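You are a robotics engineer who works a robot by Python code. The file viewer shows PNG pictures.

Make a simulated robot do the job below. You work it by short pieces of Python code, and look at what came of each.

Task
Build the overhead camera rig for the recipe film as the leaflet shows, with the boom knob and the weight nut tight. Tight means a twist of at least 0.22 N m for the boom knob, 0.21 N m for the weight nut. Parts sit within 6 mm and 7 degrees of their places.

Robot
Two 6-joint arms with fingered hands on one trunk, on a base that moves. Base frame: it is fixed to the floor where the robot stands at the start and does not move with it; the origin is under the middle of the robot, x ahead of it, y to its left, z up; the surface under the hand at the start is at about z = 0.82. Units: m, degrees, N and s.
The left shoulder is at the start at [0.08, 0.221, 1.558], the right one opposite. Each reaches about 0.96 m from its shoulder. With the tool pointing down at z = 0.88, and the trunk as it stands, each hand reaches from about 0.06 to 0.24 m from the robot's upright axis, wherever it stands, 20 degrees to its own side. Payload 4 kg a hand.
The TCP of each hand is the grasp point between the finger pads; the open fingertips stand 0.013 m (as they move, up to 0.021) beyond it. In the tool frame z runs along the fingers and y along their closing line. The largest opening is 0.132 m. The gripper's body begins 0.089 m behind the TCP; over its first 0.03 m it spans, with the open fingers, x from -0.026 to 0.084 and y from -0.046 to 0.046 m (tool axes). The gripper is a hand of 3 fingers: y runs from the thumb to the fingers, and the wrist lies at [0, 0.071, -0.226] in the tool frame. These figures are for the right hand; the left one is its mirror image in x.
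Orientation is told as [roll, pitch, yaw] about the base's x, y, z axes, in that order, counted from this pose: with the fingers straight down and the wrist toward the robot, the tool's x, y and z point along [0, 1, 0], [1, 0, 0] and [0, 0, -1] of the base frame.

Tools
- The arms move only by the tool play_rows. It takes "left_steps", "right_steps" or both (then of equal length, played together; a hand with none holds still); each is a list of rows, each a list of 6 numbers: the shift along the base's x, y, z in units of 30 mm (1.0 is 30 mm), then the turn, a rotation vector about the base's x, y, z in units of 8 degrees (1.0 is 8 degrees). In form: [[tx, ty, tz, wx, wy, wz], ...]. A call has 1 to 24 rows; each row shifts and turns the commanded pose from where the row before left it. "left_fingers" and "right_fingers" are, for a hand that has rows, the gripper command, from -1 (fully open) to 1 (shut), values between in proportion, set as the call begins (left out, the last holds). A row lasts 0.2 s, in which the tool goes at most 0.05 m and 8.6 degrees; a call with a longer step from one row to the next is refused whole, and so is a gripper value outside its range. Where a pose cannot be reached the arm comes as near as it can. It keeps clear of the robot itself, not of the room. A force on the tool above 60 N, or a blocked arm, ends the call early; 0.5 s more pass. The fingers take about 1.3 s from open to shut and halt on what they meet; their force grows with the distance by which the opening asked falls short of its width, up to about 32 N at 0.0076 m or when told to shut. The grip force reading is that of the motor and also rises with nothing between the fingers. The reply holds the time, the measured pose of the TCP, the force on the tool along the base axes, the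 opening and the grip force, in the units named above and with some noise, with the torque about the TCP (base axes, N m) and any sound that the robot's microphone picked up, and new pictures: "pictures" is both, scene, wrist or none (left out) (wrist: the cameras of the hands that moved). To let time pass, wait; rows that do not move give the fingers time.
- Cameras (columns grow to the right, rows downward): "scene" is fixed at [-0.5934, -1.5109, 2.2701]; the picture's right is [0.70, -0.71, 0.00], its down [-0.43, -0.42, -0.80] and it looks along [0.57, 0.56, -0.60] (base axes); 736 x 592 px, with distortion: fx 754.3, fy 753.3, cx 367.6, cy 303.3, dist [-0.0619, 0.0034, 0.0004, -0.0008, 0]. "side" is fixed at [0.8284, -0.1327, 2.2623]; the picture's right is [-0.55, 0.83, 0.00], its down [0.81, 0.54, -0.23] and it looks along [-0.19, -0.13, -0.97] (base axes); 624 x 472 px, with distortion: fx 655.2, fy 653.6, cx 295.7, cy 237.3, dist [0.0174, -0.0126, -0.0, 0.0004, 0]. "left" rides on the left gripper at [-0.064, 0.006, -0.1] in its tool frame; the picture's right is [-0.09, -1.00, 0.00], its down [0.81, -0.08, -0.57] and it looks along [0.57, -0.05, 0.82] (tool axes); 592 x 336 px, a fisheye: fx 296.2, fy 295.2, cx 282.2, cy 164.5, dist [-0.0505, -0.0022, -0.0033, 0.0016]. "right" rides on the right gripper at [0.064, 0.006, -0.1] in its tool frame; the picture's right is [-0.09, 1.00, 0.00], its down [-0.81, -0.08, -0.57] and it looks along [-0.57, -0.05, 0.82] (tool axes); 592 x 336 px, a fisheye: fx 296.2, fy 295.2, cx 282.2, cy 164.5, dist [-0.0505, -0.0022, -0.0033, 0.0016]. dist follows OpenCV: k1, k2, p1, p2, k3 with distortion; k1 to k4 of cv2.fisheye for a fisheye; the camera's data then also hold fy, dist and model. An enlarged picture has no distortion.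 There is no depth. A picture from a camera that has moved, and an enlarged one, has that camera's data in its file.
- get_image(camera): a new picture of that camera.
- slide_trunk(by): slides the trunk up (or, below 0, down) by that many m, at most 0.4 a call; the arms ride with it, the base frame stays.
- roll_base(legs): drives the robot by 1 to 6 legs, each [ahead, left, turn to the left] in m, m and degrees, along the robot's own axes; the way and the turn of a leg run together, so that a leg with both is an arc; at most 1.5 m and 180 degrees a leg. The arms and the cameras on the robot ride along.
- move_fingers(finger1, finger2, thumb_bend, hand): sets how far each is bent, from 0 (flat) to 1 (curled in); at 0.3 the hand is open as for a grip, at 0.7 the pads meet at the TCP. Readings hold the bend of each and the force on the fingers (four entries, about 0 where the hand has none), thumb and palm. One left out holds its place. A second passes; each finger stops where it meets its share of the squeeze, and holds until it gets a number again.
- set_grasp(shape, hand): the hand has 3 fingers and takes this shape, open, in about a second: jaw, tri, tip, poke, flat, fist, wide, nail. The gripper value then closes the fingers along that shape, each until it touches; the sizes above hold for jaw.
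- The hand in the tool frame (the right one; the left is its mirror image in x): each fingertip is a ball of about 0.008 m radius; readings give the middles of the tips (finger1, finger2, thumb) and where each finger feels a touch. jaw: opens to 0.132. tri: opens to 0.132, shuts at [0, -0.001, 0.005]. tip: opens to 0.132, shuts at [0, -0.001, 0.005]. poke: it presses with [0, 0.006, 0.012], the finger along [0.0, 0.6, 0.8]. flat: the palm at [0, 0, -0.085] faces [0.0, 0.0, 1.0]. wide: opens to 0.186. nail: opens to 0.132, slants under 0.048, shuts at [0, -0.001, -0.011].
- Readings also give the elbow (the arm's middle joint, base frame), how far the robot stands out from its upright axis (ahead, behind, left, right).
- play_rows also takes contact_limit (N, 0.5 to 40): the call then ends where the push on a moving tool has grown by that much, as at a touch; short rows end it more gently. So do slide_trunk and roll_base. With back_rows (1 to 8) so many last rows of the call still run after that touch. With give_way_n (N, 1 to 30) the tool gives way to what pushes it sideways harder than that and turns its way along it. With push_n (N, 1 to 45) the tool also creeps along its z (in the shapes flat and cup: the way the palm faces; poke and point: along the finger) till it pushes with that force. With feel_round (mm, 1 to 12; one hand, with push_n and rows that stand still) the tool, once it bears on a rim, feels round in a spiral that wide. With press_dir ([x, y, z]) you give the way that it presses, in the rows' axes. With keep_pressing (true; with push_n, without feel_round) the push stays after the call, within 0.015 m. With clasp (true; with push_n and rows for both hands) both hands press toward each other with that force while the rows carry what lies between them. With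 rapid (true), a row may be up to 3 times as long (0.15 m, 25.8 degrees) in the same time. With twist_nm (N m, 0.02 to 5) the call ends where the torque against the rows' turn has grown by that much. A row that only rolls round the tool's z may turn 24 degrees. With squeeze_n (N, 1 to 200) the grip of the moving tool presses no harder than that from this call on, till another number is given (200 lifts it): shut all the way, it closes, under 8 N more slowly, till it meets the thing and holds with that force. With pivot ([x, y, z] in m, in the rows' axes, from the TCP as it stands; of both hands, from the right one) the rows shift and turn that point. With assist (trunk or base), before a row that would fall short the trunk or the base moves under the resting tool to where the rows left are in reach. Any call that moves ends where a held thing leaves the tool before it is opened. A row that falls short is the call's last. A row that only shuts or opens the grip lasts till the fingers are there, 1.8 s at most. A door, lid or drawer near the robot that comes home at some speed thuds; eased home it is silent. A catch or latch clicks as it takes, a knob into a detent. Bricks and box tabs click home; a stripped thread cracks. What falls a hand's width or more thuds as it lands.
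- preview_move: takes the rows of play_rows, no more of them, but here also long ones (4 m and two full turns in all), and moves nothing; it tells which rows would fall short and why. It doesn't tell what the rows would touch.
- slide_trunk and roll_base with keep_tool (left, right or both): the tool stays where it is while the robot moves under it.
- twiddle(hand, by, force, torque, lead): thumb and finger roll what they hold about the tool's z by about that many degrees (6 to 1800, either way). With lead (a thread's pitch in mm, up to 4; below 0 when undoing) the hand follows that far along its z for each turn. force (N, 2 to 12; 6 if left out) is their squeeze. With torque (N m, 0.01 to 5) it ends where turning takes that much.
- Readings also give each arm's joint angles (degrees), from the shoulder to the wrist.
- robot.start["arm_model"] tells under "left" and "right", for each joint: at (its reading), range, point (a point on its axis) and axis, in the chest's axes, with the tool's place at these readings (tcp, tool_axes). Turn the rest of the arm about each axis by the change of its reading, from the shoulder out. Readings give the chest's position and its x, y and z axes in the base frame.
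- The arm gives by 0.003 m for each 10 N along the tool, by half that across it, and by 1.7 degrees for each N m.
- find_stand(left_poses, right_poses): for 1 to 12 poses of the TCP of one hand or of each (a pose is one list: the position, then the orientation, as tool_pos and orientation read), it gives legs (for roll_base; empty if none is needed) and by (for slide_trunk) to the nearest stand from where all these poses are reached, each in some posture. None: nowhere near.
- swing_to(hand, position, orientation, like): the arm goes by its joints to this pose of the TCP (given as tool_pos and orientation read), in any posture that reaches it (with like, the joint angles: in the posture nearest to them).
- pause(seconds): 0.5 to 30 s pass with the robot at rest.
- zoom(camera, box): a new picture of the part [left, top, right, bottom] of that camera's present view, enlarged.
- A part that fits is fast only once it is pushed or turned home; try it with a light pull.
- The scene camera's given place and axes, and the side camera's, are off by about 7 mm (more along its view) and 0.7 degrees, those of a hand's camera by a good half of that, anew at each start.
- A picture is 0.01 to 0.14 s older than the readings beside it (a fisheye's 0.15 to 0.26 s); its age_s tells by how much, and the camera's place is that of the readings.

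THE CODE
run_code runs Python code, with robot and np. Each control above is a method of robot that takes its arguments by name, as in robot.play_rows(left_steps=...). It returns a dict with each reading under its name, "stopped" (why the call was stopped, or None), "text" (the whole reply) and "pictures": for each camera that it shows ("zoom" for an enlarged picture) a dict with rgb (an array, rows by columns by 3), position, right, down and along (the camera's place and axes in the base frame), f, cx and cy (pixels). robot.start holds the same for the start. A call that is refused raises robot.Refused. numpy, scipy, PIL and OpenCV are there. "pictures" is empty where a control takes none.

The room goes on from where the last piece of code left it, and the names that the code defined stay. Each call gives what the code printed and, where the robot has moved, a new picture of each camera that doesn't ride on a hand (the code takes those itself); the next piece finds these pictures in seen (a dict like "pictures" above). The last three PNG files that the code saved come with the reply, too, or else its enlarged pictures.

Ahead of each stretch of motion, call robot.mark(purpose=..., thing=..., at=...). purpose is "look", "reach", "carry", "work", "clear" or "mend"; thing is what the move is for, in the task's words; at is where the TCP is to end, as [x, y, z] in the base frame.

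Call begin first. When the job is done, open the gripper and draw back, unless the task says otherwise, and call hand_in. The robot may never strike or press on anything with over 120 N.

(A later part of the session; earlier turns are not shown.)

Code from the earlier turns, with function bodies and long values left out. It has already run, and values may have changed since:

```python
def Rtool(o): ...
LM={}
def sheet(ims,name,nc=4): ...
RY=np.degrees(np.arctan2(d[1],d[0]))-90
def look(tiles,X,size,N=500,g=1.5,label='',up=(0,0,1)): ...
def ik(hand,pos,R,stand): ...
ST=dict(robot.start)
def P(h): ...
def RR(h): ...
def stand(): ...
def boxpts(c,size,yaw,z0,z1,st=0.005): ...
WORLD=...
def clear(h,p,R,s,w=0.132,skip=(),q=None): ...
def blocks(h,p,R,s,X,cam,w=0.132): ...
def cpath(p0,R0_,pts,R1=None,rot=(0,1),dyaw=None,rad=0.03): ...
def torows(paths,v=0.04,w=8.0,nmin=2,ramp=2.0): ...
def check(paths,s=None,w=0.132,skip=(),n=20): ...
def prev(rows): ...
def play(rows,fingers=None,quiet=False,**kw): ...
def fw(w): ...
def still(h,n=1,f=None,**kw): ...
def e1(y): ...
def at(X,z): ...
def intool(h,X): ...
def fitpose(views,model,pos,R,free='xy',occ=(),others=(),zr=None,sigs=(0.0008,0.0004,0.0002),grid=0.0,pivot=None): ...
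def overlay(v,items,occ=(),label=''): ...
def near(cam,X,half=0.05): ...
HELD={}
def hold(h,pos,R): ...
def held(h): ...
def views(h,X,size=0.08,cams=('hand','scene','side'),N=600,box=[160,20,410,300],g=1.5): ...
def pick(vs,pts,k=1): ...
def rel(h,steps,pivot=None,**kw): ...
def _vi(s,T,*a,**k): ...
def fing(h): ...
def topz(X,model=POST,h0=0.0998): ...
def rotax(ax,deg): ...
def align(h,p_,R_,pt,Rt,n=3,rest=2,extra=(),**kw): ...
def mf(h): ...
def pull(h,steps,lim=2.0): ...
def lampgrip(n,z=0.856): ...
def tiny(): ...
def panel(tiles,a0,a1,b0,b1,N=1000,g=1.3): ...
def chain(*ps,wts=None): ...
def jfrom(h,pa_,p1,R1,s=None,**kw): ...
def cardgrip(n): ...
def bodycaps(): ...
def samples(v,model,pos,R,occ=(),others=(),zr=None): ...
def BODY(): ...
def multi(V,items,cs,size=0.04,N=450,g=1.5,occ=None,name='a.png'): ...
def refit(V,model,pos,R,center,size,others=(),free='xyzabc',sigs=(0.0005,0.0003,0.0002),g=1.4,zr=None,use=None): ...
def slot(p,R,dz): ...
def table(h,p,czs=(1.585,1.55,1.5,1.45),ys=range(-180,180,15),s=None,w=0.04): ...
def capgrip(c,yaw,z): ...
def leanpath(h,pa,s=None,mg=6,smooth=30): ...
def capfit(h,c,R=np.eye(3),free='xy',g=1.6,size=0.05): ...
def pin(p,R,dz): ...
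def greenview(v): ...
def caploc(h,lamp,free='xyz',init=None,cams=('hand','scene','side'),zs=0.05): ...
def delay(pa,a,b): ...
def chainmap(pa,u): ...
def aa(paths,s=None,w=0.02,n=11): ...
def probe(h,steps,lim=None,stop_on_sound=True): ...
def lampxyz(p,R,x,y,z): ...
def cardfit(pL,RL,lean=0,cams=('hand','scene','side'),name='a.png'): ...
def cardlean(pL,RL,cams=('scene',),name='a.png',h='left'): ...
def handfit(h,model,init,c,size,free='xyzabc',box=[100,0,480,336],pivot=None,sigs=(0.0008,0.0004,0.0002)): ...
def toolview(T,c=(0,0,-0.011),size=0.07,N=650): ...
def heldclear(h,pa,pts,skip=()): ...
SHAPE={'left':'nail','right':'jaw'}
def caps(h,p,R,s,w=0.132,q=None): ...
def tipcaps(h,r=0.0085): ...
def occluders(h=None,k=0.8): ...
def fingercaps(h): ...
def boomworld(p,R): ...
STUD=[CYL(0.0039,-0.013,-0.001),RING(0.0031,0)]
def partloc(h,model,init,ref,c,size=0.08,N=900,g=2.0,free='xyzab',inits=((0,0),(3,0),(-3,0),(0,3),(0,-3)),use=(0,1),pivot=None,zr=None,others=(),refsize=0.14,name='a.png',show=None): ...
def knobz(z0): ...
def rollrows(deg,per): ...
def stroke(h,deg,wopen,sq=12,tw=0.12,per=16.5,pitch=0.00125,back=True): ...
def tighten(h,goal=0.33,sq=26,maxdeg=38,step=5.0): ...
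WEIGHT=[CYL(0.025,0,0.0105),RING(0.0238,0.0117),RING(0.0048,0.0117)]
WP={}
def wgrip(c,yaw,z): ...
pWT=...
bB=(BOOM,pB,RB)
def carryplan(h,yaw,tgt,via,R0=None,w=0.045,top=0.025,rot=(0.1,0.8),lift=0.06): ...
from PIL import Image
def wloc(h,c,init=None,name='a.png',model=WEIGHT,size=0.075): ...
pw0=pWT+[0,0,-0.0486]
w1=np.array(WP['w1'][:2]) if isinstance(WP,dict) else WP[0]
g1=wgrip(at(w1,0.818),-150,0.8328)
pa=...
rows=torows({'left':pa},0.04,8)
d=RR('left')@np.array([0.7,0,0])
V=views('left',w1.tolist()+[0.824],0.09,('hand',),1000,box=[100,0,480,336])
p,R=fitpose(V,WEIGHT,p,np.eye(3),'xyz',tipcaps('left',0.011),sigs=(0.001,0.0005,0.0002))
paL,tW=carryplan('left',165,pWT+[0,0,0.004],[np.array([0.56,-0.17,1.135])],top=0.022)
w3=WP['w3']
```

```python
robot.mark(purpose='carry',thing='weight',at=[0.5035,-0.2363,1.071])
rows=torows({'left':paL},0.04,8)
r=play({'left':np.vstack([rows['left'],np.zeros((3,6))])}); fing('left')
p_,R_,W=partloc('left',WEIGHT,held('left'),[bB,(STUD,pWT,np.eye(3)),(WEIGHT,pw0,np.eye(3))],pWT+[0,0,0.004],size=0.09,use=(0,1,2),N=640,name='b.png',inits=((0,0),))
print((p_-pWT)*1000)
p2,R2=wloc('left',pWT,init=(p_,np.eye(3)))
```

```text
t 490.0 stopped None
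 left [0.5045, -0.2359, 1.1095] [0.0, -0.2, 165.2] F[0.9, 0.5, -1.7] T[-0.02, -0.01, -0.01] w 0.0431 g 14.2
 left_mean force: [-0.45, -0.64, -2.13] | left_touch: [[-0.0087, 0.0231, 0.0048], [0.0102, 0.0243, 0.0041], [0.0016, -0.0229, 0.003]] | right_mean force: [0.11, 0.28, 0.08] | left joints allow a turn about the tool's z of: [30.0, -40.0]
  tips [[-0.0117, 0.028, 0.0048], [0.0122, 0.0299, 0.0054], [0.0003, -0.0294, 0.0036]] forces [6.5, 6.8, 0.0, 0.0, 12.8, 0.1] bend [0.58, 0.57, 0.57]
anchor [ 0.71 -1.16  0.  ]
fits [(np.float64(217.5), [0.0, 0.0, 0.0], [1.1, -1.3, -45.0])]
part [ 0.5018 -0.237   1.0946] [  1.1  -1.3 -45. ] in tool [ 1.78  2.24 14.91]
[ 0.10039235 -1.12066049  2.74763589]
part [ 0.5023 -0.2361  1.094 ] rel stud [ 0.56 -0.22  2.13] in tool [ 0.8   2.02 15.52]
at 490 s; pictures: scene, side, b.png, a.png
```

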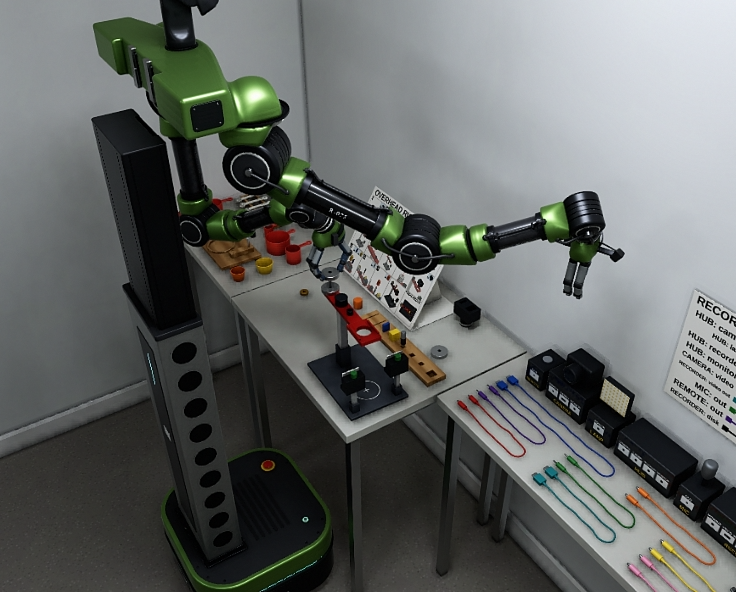

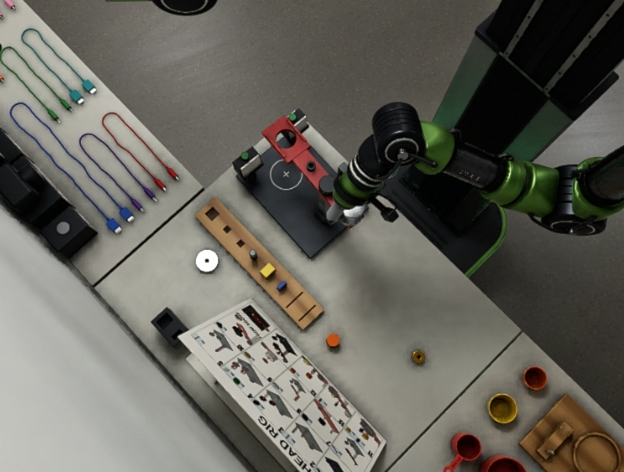

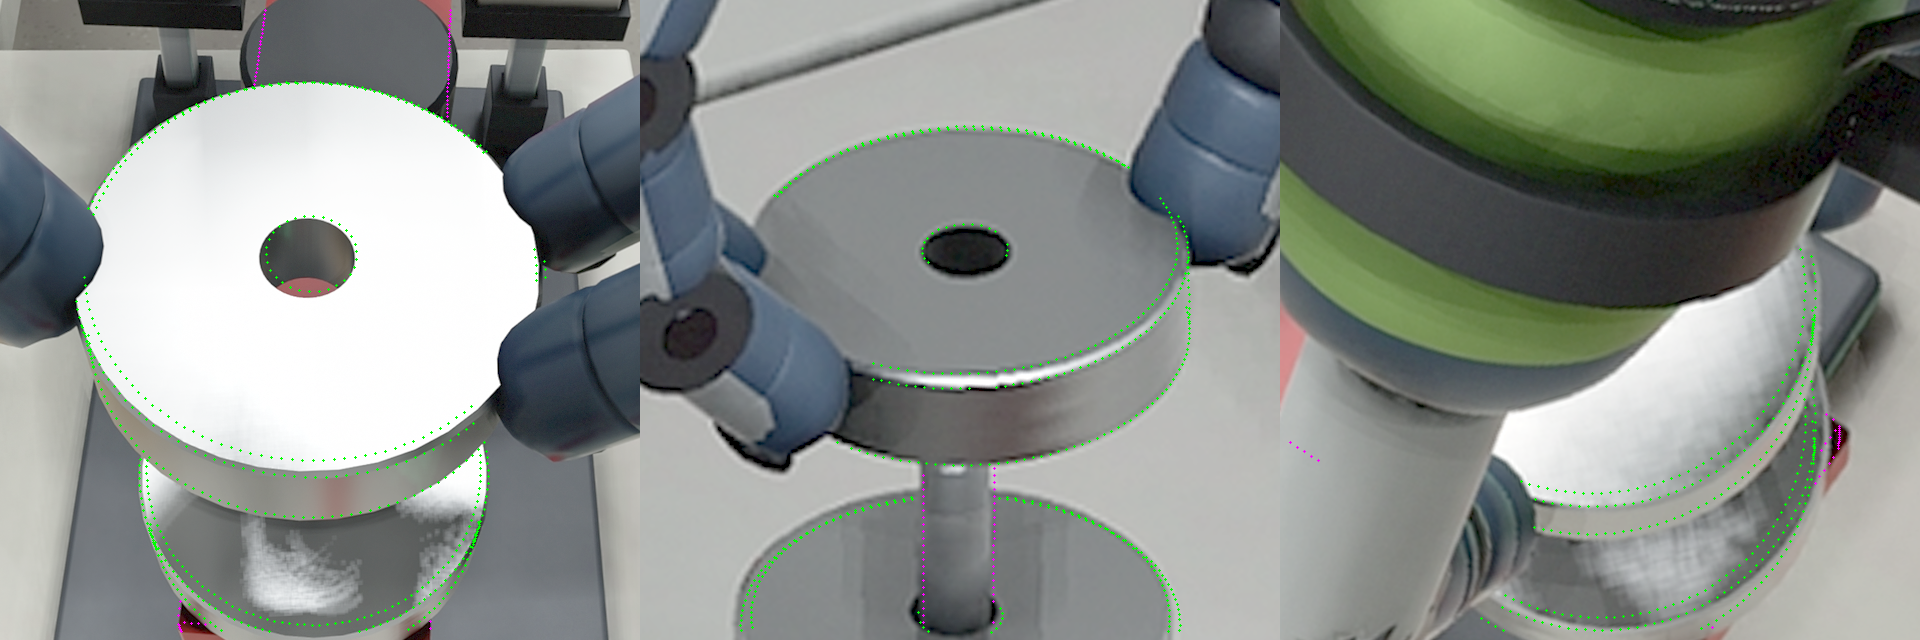

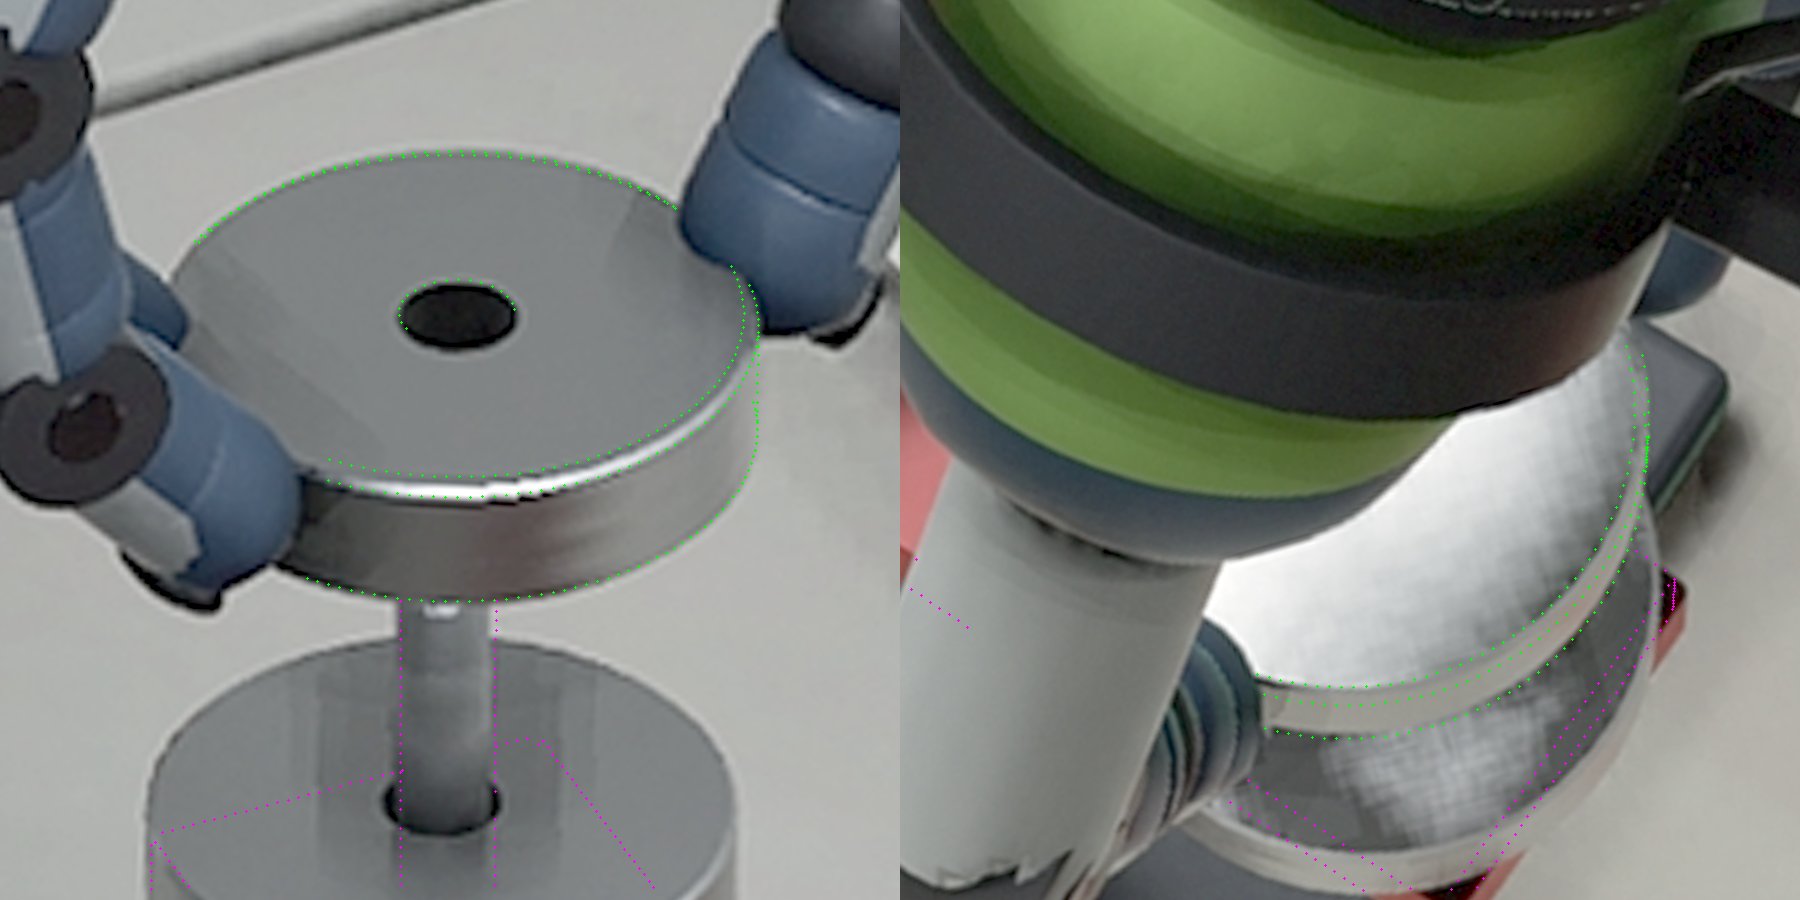

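```python
r=rel('left',[((-0.45,1.1,-0.5),None,1),((0,0,-5),None,3),((0,0,-30),None,6),((0,0,-5),None,3)],contact_limit=3.5)
pWT=pWT+[0.0002,0.0009,0]; pw0=pWT+[0,0,-0.0486]
p2,R2=wloc('left',pw0+[0,0,0.02],init=(pw0+[0,0,0.0117],np.eye(3)),size=0.1)
```

```text
t 493.7 stopped stopped in row 13 (left hand): the force on the tool changed by as much as was asked; the commanded pose now lies on the row's line, as far along as the tool got
 left [0.5037, -0.2367, 1.0715] [0.0, -0.3, 165.2] F[0.4, 0.7, -0.2] T[-0.04, 0.04, -0.01] w 0.0431 g 14.2
 left_touch: [[-0.0087, 0.0233, 0.0052], [0.0098, 0.0238, 0.0053], [0.0009, -0.0234, 0.0036]] | left joints allow a turn about the tool's z of: [30.0, -50.0] | stopped in row 13 (left hand): the force on the tool changed by as much as was asked; the commanded pose now lies on the row's line, as far along as the tool got
part [ 0.5021 -0.2349  1.055 ] rel stud [  0.21   0.11 -36.85] in tool [-1.33  1.89 16.51]
at 494 s; pictures: scene, side, a.png
```

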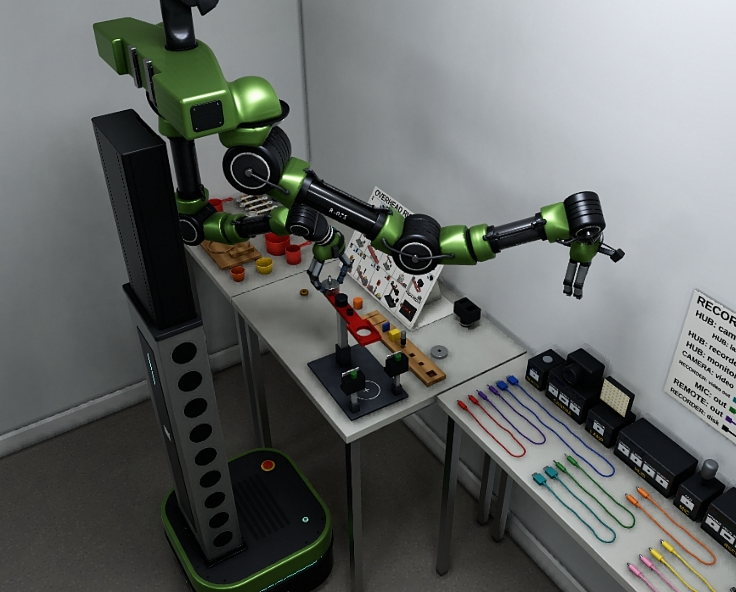

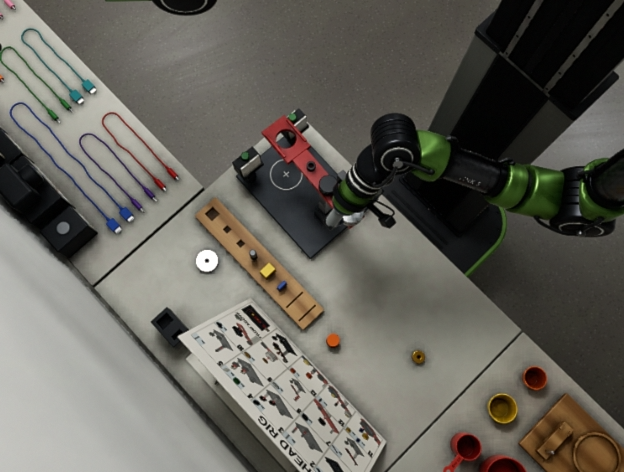

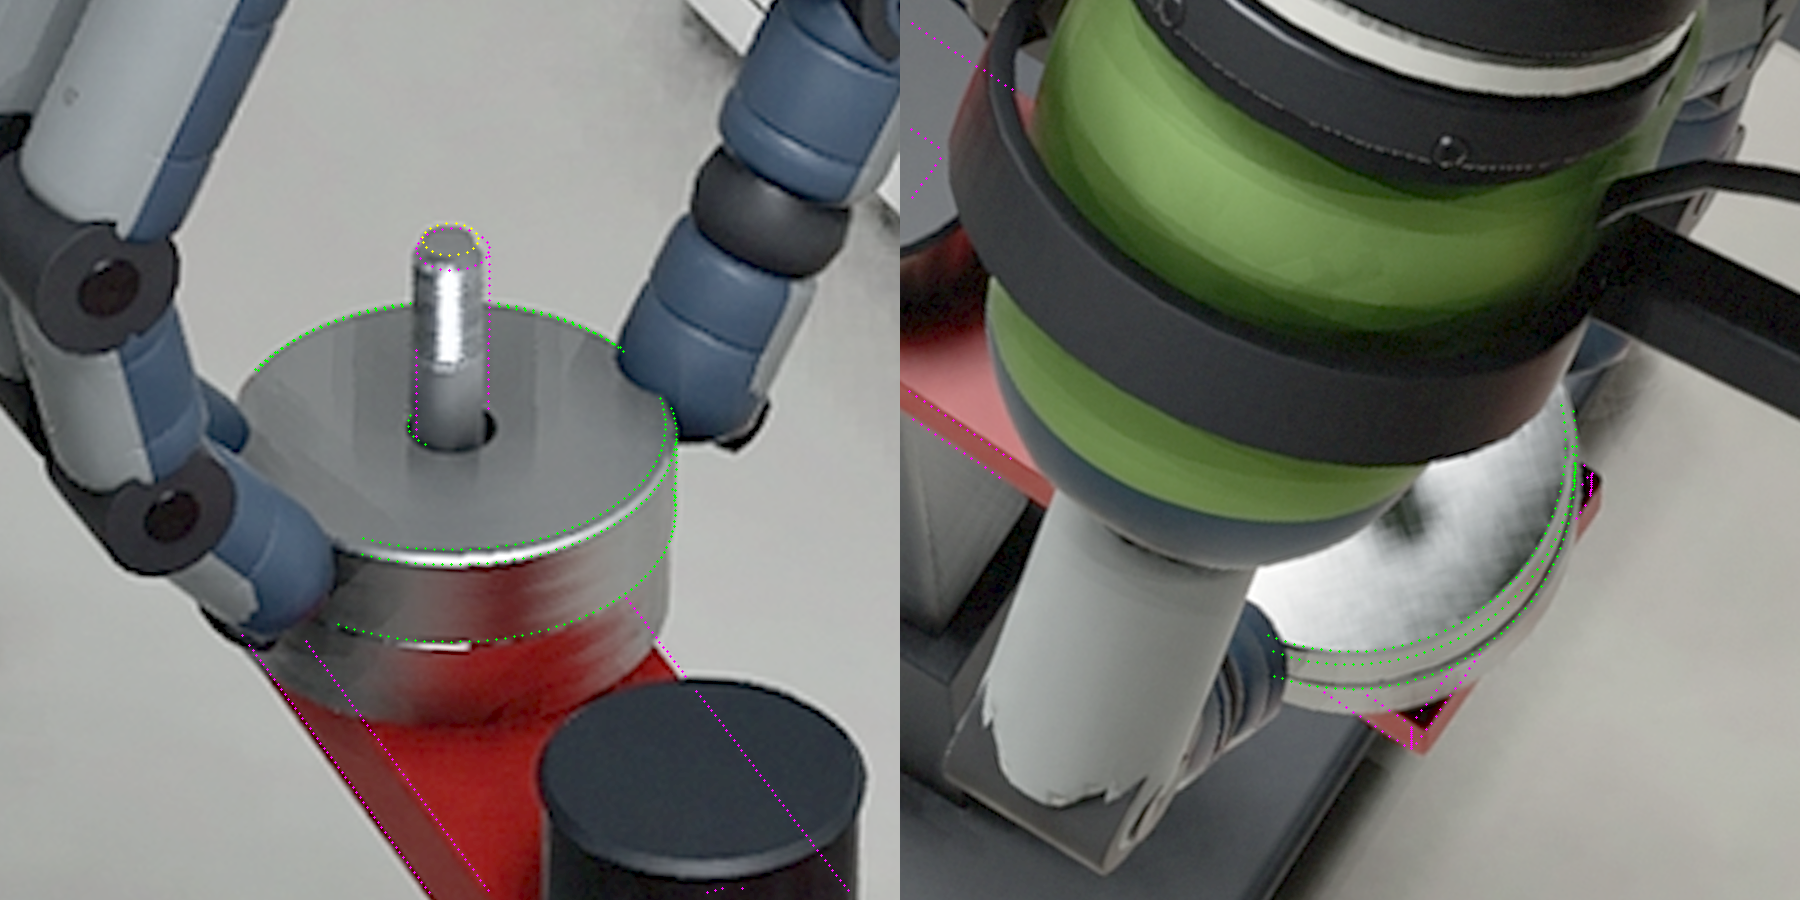

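```python
print(LM)
cn=np.array([0.6303,0.0442,0.824])
Tn=[near(c,cn,0.03) for c in('scene','side')]; Tw=[near(c,w3,0.04) for c in('scene','side')]
sheet([look(t,cn,0.05,600,1.6)['rgb'] for t in Tn]+[look(t,w3+[0,0,0.006],0.08,600,1.4)['rgb'] for t in Tw],'a.png',2)
print('        ',''.join(' %4d'%y for y in range(-180,180,15))); table('left',at(cn,0.833),czs=(1.585,)); table('left',pWT+[0,0,0.003],czs=(1.585,)); table('left',pWT+[0,0,0.02],czs=(1.585,))
```

```text
{'bc1': array([0.58342217, 0.12818791, 0.82921448]), 'bc2': array([0.52763021, 0.14285008, 0.82922074]), 'bc3': array([ 0.47291552, -0.11259667,  0.82922471]), 'bc4': array([ 0.50746363, -0.12157344,  0.82921292]), 'bmic': array([0.52547054, 0.0202147 , 0.84343751]), 'bsq': array([ 0.5123357 , -0.03031773,  0.82923557]), 'bstud': array([ 0.49536171, -0.09631944,  0.8762421 ]), 'cross': array([ 0.44900709, -0.42566739,  0.83043288]), 'g1': array([0.67028437, 0.11066726, 0.83090767]), 'knob': array([ 0.60414013, -0.01814257,  0.84026935]), 'mic': array([ 0.65086656, -0.37318347,  0.88884046]), 'nut': array([0.63032342, 0.04416421, 0.83034835]), 'orange': array([ 0.7051457 , -0.12836085,  0.84656502]), 'pinA': array([ 0.58323764, -0.12247276,  0.87095648]), 'pinB': array([ 0.83021895, -0.54642186,  0.87095377]), 'post1': array([ 0.64106909, -0.41764588,  0.92093179]), 'post2': array([ 0.63157091, -0.46144649,  0.92097641]), 'rk1': array([ 0.58523967, -0.52776908,  0.83176443]), 'rk2': array([ 0.65984977, -0.18087655,  0.8317463 ]), 'rk3': array([ 0.72242773, -0.19455562,  0.83175615]), 'rk4': array([ 0.64636356, -0.54159602,  0.8317417 ]), 'sockF': array([ 0.50005244, -0.49083007,  0.8579907 ]), 'sockM': array([ 0.48173811, -0.29990764,  0.89526557]), 'sockN': array([ 0.37246009, -0.45737367,  0.8579364 ]), 'stud':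 array([ 0.62126149, -0.51000141,  1.04688265]), 'w1': array([0.74738721, 0.07558113, 0.82936526]), 'w2': array([ 0.71670025, -0.04019145,  0.82933802]), 'w3': array([ 0.71479091, -0.45788404,  0.82935478]), 'yel': array([ 0.66021995, -0.32931905,  0.85898794]), 'g2': array([ 0.79425145, -0.39163311,  0.83026668])}
          -180 -165 -150 -135 -120 -105  -90  -75  -60  -45  -30  -15    0   15   30   45   60   75   90  105  120  135  150  165
  cz 1.585     7   37   53   55   46   37   28   21   15   11    8    6    6    7   10   14   20   27   35   45   55   53   41   12
  cz 1.585    17    8    0   -8  -17  -24  -31  -35  -37  -36  -31  -25  -18   -9   -1    7   16   25   23   10   -6    8   23   25
  cz 1.585    15    6   -2  -10  -19  -26  -33  -38  -40  -38  -34  -27  -20  -11   -3    5   14   22   21    9   -6    7   21   23
at 494 s; pictures: a.png
```

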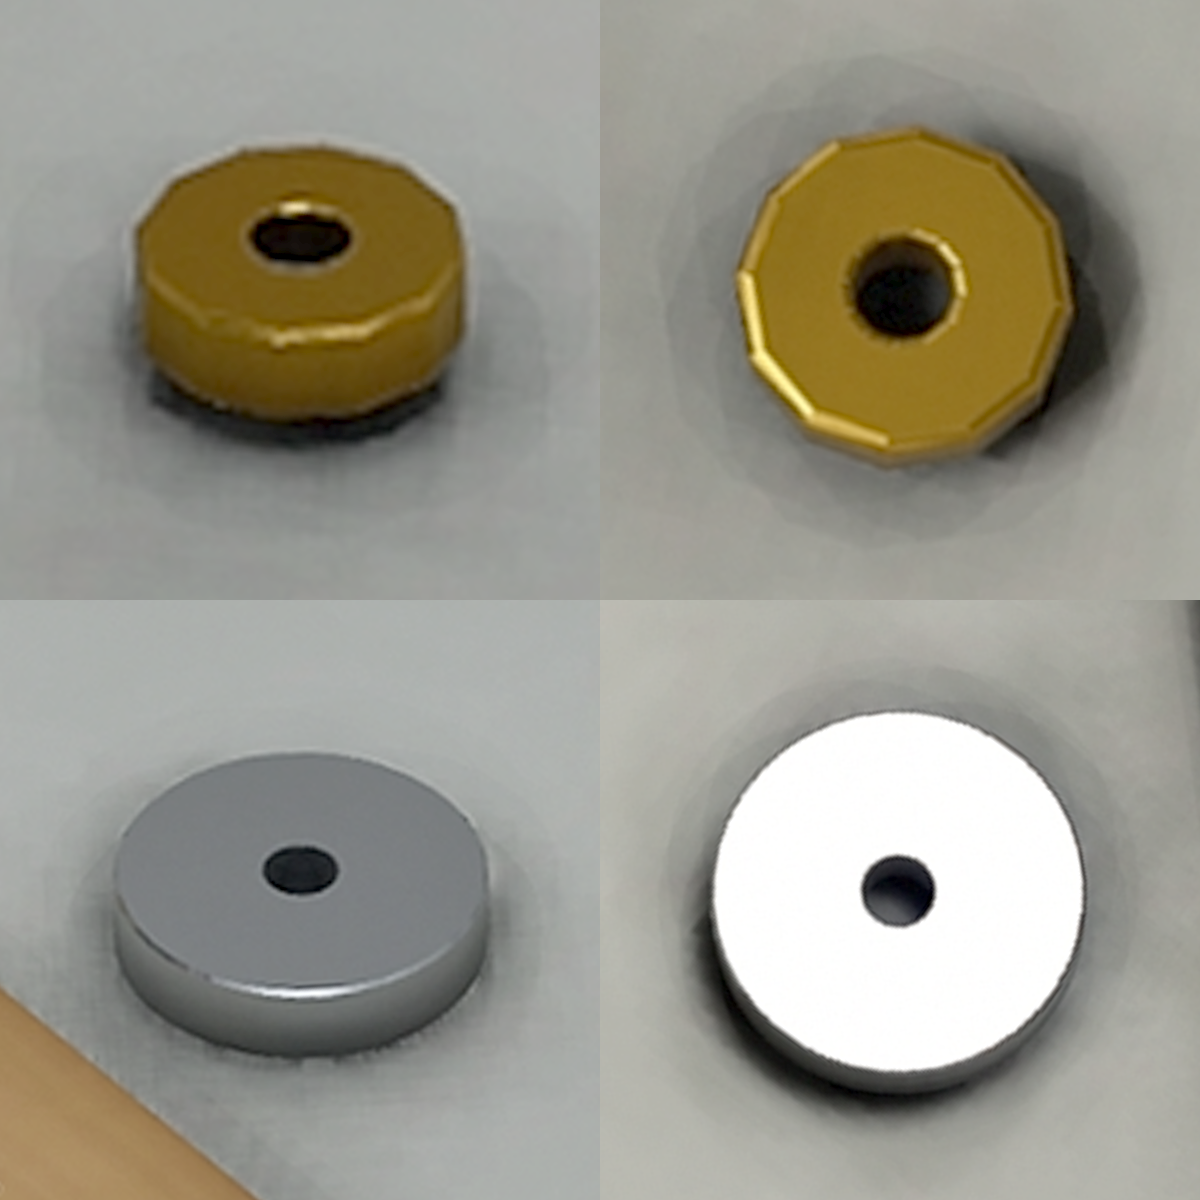

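```python
WORLD['wts']=np.array([[pw0[0]+0.025*np.cos(a),pw0[1]+0.025*np.sin(a),z] for a in np.linspace(0,6.28,36) for z in np.linspace(1.043,1.067,5)])
gN=at(cn,0.8335); g3=wgrip(w3,-170,0.8333)
paL=cpath(P('left'),RR('left'),[P('left')+[0,0,0.065],gN+[-0.04,-0.06,0.18],gN+[0,0,0.03]],Rtool([0,0,-155]),rot=(0.15,0.85),rad=[0.03,0.1])
paR=cpath(P('right'),RR('right'),[g3+[0,-0.07,0.16],g3+[0,0,0.03]],Rtool([0,0,-170]),rad=[0.12])
for h,pa_ in(('left',paL),('right',paR)): print([clear(h,*pa_[i],stand(),0.07) for i in range(0,201,20)])
check({'left':paL,'right':paR},w=0.07)
rows=torows({'left':paL,'right':paR},0.04,8); prev(rows)
print(SHAPE)
```

```text
[(0.008, 'tip', 'wts'), (0.035, 'tip', 'boom'), (0.036, 'tip', 'boom'), (0.044, 'tip', 'wts'), (0.073, 'tip', 'wts'), (0.104, 'finger', 'wts'), (0.131, 'finger', 'wts'), (0.145, 'tip', 'nut'), (0.103, 'tip', 'nut'), (0.062, 'tip', 'nut'), (0.028, 'tip', 'nut')]
[(0.083, 'finger', 'wall'), (0.089, 'finger', 'wall'), (0.095, 'finger', 'wall'), (0.1, 'finger', 'wall'), (0.107, 'finger', 'wall'), (0.107, 'tip', 'devices'), (0.092, 'tip', 'devices'), (0.101, 'fore', 'boom'), (0.083, 'fore', 'boom'), (0.068, 'fore', 'boom'), (0.05, 'fore', 'boom')]
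left clear (0.008, 'tip', 'wts', 0) margin 18.5 Dmax 0.56 zmin 0.864 maxjump 5.0 end [  -2.  -15.   90.  -34.  -48. -123.]
right clear (0.05, 'fore', 'boom', 200) margin 21.4 Dmax 0.67 zmin 0.863 maxjump 6.0 end [  3.  14.  58.  27. -38. 138.]
arm-arm 0.182
17 rows; every row is in reach
left fingertips at the last pose, as now bent (base frame): [[0.599, 0.045, 0.857], [0.608, 0.023, 0.857], [0.656, 0.058, 0.859]]
right fingertips at the last pose, as now bent (base frame): [[0.701, -0.472, 0.858], [0.697, -0.449, 0.859], [0.732, -0.455, 0.86]]
{'left': 'jaw', 'right': 'jaw'}
at 494 s; pictures: scene, side
```

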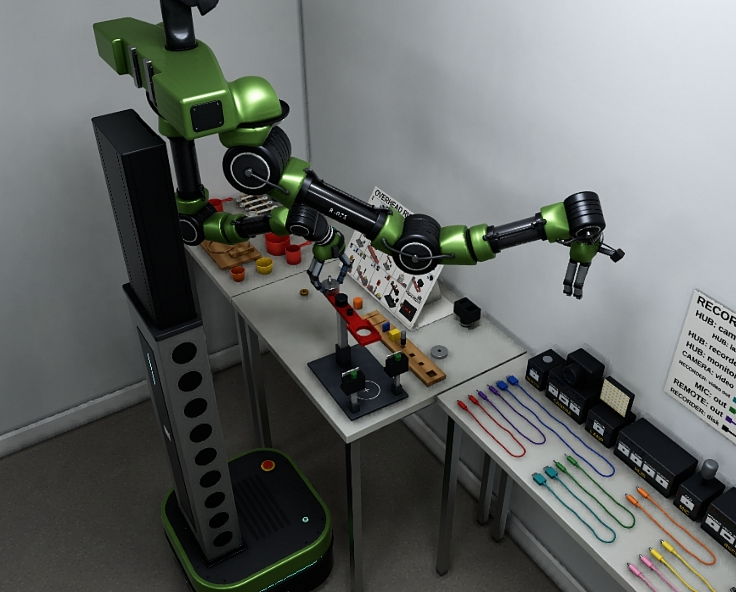

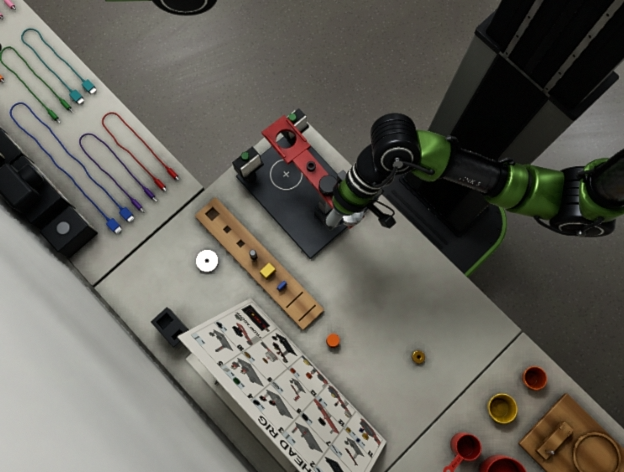

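```python
rc=(LM['rk1']+LM['rk2']+LM['rk3']+LM['rk4'])/4
WORLD['rack']=boxpts(rc[:2],(0.0635,0.355),RY,0.818,0.8317,0.004)
g3=wgrip(w3,-158,0.8333)-0.002*e1(-158)
print(clear('right',g3,Rtool([0,0,-158]),stand(),0.056))
robot.mark(purpose='clear',thing='weight',at=(P('left')+[0,0,0.06]).tolist())
r=still('left',2,f=fw(0.066),quiet=True); print(ST['left_grip_width'],ST['left_grip_force'])
robot.mark(purpose='reach',thing='weight',at=g3.tolist())
paL=cpath(P('left'),RR('left'),[P('left')+[0,0,0.065],gN+[-0.04,-0.06,0.18],gN+[0,0,0.03]],Rtool([0,0,-155]),rot=(0.15,0.85),rad=[0.03,0.1])
paR=cpath(P('right'),RR('right'),[g3+[0,-0.07,0.16],g3+[0,0,0.025]],Rtool([0,0,-158]),rad=[0.12])
rows=torows({'left':paL,'right':paR},0.04,8)
r=play({h:np.vstack([rows[h],np.zeros((3,6))]) for h in rows},fingers={'right':fw(0.056)})
V=views('right',w3+[0,0,0.006],0.11,('hand',),1000,box=[100,0,500,336])
p,R=fitpose(V,WEIGHT,w3,np.eye(3),'xy',tipcaps('right',0.011),sigs=(0.001,0.0005,0.0002),grid=0.003); print(p,(p-w3)*1000,intool('right',p)); fing('right')
Image.fromarray(overlay(V[0],[(WEIGHT,p,R)],tipcaps('right'))).save('a.png')
```

```text
(0.004, 'tip', 'rack')
0.0645 0.1
t 499.8 stopped None
 left [0.6282, 0.0455, 0.8644] [0.2, 0.2, -155.4] F[0.2, -1.5, -0.8] T[-0.02, 0.03, 0.03] w 0.0646 g 0.1
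 right [0.7177, -0.4557, 0.86] [0.1, 0.1, -158.1] F[-0.3, -1.0, 0.1] T[0.05, -0.01, -0.01] w 0.0554 g 0.1
 left_mean force: [0.13, -0.07, 0.01] | right_mean force: [0.06, 0.0, -0.16] | left joints allow a turn about the tool's z of: [20.0, -320.0] | right joints allow a turn about the tool's z of: [30.0, -60.0]
[ 0.71657664 -0.45816972  0.818     ] [ 1.99548717 -0.36507743  0.        ] [ 1.8   2.04 42.  ]
  tips [[0.0119, 0.0365, 0.006], [-0.0124, 0.0356, 0.0047], [0.0, -0.0375, 0.0039]] forces [0.0, 0.0, 0.0, 0.0, 0.0, 0.1] bend [0.53, 0.53, 0.53]
at 500 s; pictures: scene, side, a.png
```

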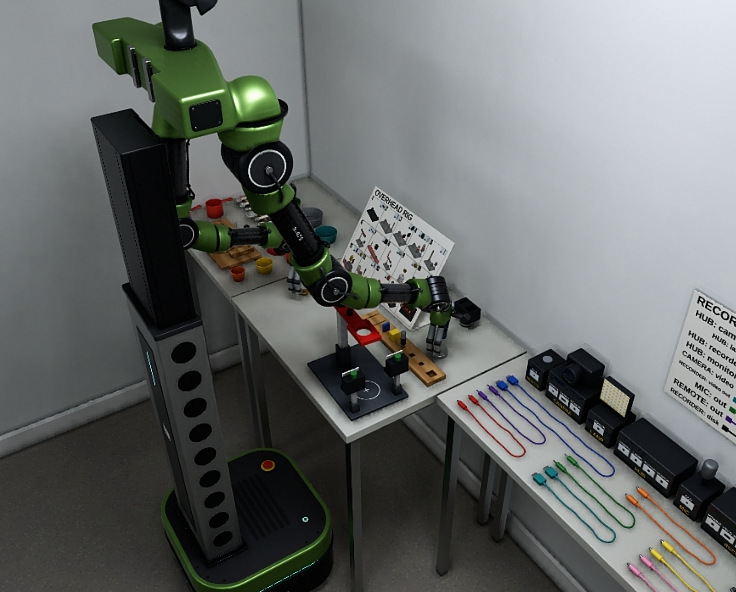

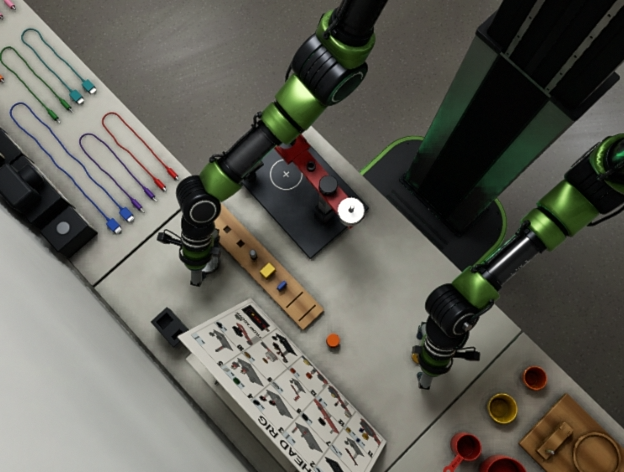

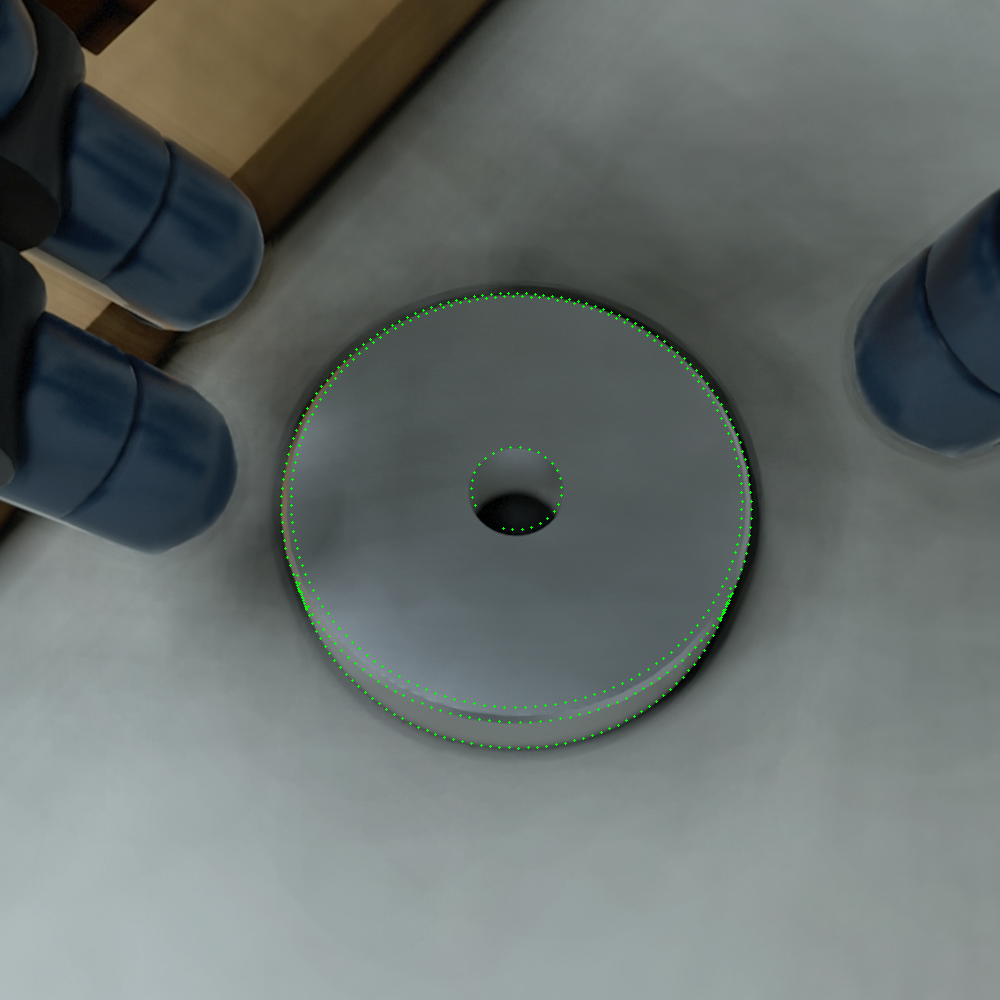

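```python
Vn=views('left',cn,0.06,('hand',),1000,box=[160,40,440,300])
d=RR('right')@np.array([1.5,0,0])
r=rel('right',[((d[0],d[1],-10),None,2)],quiet=True)
r=rel('right',[((0,0,-12),None,3),((0,0,-4.8),None,2)],contact_limit=2.5)
V=views('right',w3+[0,0,0.006],0.11,('hand',),1000,box=[100,0,500,336])
p,R=fitpose(V,WEIGHT,p,np.eye(3),'xyz',tipcaps('right',0.011),sigs=(0.001,0.0005,0.0002)); print(p,intool('right',p))
Image.fromarray(np.hstack([overlay(V[0],[(WEIGHT,p,R)],tipcaps('right')),Vn[0].p['rgb']])).save('a.png')
```

```text
t 502.5 stopped stopped in row 5 (right hand): the force on the tool changed by as much as was asked; the commanded pose now lies on the row's line, as far along as the tool got
 right [0.7191, -0.4585, 0.8346] [0.1, 0.0, -158.1] F[0.5, -0.3, 0.0] T[0.01, -0.01, 0.01] w 0.0557 g 0.1
 right_touch: [[0.0125, 0.0369, 0.0153], -, -] | right joints allow a turn about the tool's z of: [30.0, -40.0] | stopped in row 5 (right hand): the force on the tool changed by as much as was asked; the commanded pose now lies on the row's line, as far along as the tool got
[ 0.71547965 -0.46127791  0.82179467] [ 1.2   4.4  12.81]
at 502 s; pictures: scene, side, a.png
```

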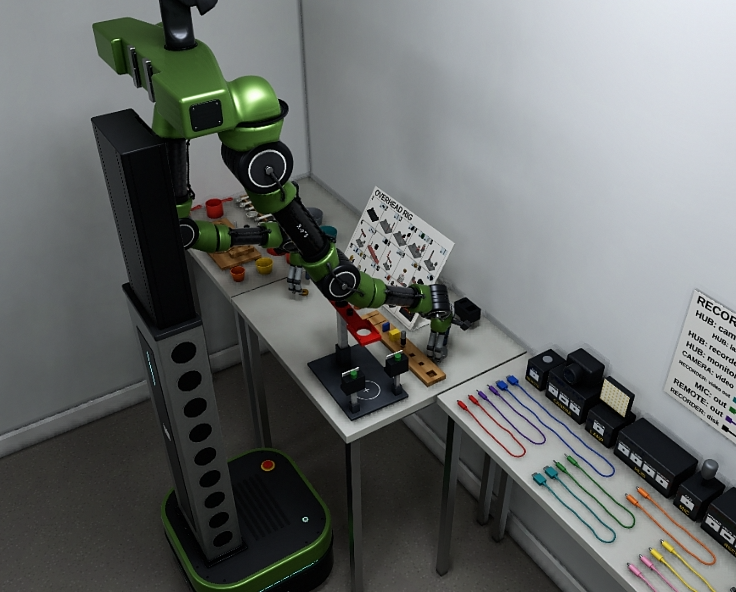

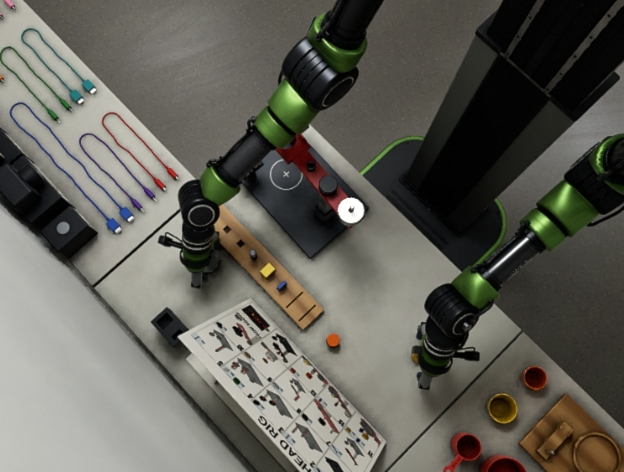

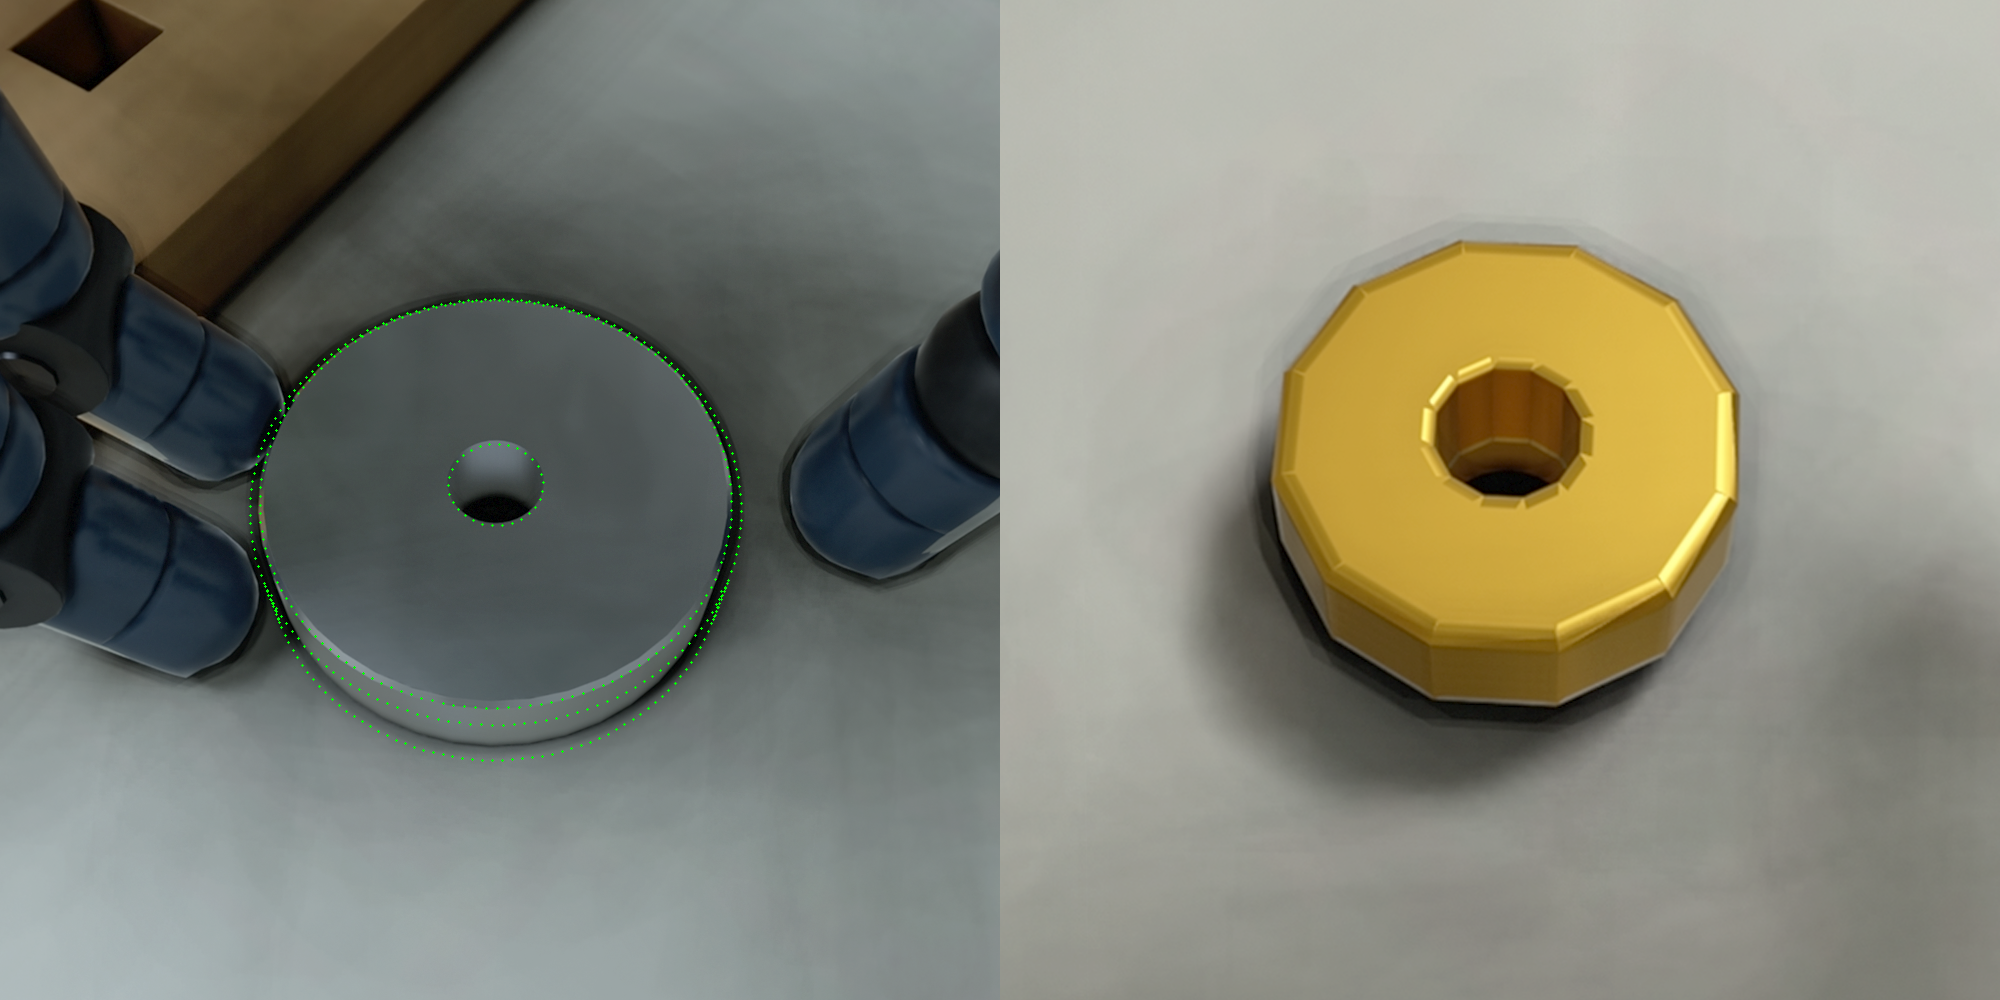

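```python
r=rel('right',[((0,0,-0.5),None,1)],fingers={'right':1},squeeze_n=14,quiet=True); r=still('right',1); fing('right')
V=views('right',w3+[0,0,0.006],0.11,('hand',),1000,box=[100,0,500,336])
p0=P('right')+RR('right')@np.array([0,0.002,0.0155])
p,R=fitpose(V,WEIGHT,p0,np.eye(3),'xy',tipcaps('right',0.011),sigs=(0.0006,0.0003,0.0002)); print(p,intool('right',p))
Image.fromarray(overlay(V[0],[(WEIGHT,p,R)],tipcaps('right'))).save('a.png')
hold('right',p,np.eye(3))
for y in(-112,-105):
    paR,tW=carryplan('right',y,pWT+[0,0,0.004],[np.array([0.63,-0.33,1.10]),np.array([0.55,-0.25,1.135])],top=0.022,rot=(0.05,0.6))
    print([blocks('right',*paR[-1],stand(),pWT,c,0.045) for c in('scene','side')])
ring=np.array([[0.025*np.cos(a),0.025*np.sin(a),z] for a in np.linspace(0,6.28,24) for z in(0,0.012)])
print(heldclear('right',paR,ring)[::4])
```

```text
t 504.0 stopped None
 right [0.7186, -0.4587, 0.8345] [0.0, 0.0, -158.1] F[-0.1, -0.5, 0.1] T[-0.02, 0.03, 0.02] w 0.0428 g 13.5
 left_mean force: [-0.25, -0.21, -0.37] | right_mean force: [-0.35, 0.56, -0.45] | right_touch: [[0.0104, 0.025, 0.0053], [-0.0101, 0.0242, 0.0052], [-0.0015, -0.0234, 0.004]] | right joints allow a turn about the tool's z of: [30.0, -40.0]
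  tips [[0.0114, 0.0301, 0.0045], [-0.0125, 0.0299, 0.005], [0.0002, -0.0291, 0.0034]] forces [6.5, 7.0, 0.0, 0.0, 13.0, 0.0] bend [0.57, 0.57, 0.57]
[ 0.71527598 -0.45811046  0.819     ] [-1.79  2.86 15.5 ]
[(0.01, 'tip', 'rack'), (0.021, 'tip', 'rack'), (0.041, 'tip', 'rack'), (0.062, 'tip', 'rack'), (0.063, 'tip', 'mic'), (0.067, 'tip', 'mic'), (0.077, 'tip', 'mic'), (0.084, 'for', 'boom'), (0.09, 'for', 'boom'), (0.097, 'for', 'boom'), (0.102, 'for', 'boom'), (0.108, 'for', 'boom'), (0.113, 'tip', 'knob'), (0.099, 'tip', 'knob'), (0.086, 'tip', 'knob'), (0.076, 'tip', 'knob'), (0.067, 'tip', 'wts'), (0.053, 'tip', 'boom'), (0.04, 'tip', 'boom'), (0.034, 'tip', 'boom'), (0.019, 'tip', 'boom')]
right clear (0.01, 'tip', 'rack', 0) margin 13.1 Dmax 0.695 zmin 0.834 maxjump 10.0 end [-23. -14. 132.  33. -93. 132.]
arm-arm 0.183
[(-0.009, 'tip'), (-0.001, 'palm')]
[(0.01, 'tip', 'rack'), (0.021, 'tip', 'rack'), (0.041, 'tip', 'rack'), (0.062, 'tip', 'rack'), (0.064, 'tip', 'mic'), (0.068, 'tip', 'mic'), (0.078, 'tip', 'mic'), (0.085, 'for', 'boom'), (0.091, 'for', 'boom'), (0.096, 'for', 'boom'), (0.101, 'for', 'boom'), (0.107, 'for', 'boom'), (0.112, 'for', 'boom'), (0.102, 'tip', 'knob'), (0.089, 'tip', 'knob'), (0.078, 'tip', 'knob'), (0.067, 'tip', 'wts'), (0.056, 'tip', 'boom'), (0.042, 'tip', 'boom'), (0.035, 'tip', 'boom'), (0.02, 'tip', 'boom')]
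right clear (0.01, 'tip', 'rack', 0) margin 10.9 Dmax 0.695 zmin 0.834 maxjump 10.0 end [-22. -13. 131.  36. -97. 126.]
arm-arm 0.182
[(-0.005, 'tip'), (0.001, 'palm')]
[((0.024, 'rack'), 0, 0.819), ((0.035, 'rack'), 16, 0.858), ((0.057, 'mic'), 32, 0.895), ((0.053, 'mic'), 48, 0.927), ((0.073, 'mic'), 64, 0.959), ((0.103, 'mic'), 80, 0.99), ((0.135, 'mic'), 96, 1.022), ((0.121, 'knob'), 112, 1.052), ((0.099, 'knob'), 128, 1.078), ((0.074, 'wts'), 144, 1.097), ((0.052, 'wts'), 160, 1.109), ((0.031, 'boom'), 176, 1.117), ((0.028, 'boom'), 192, 1.114)]
at 504 s; pictures: scene, side, a.png
```

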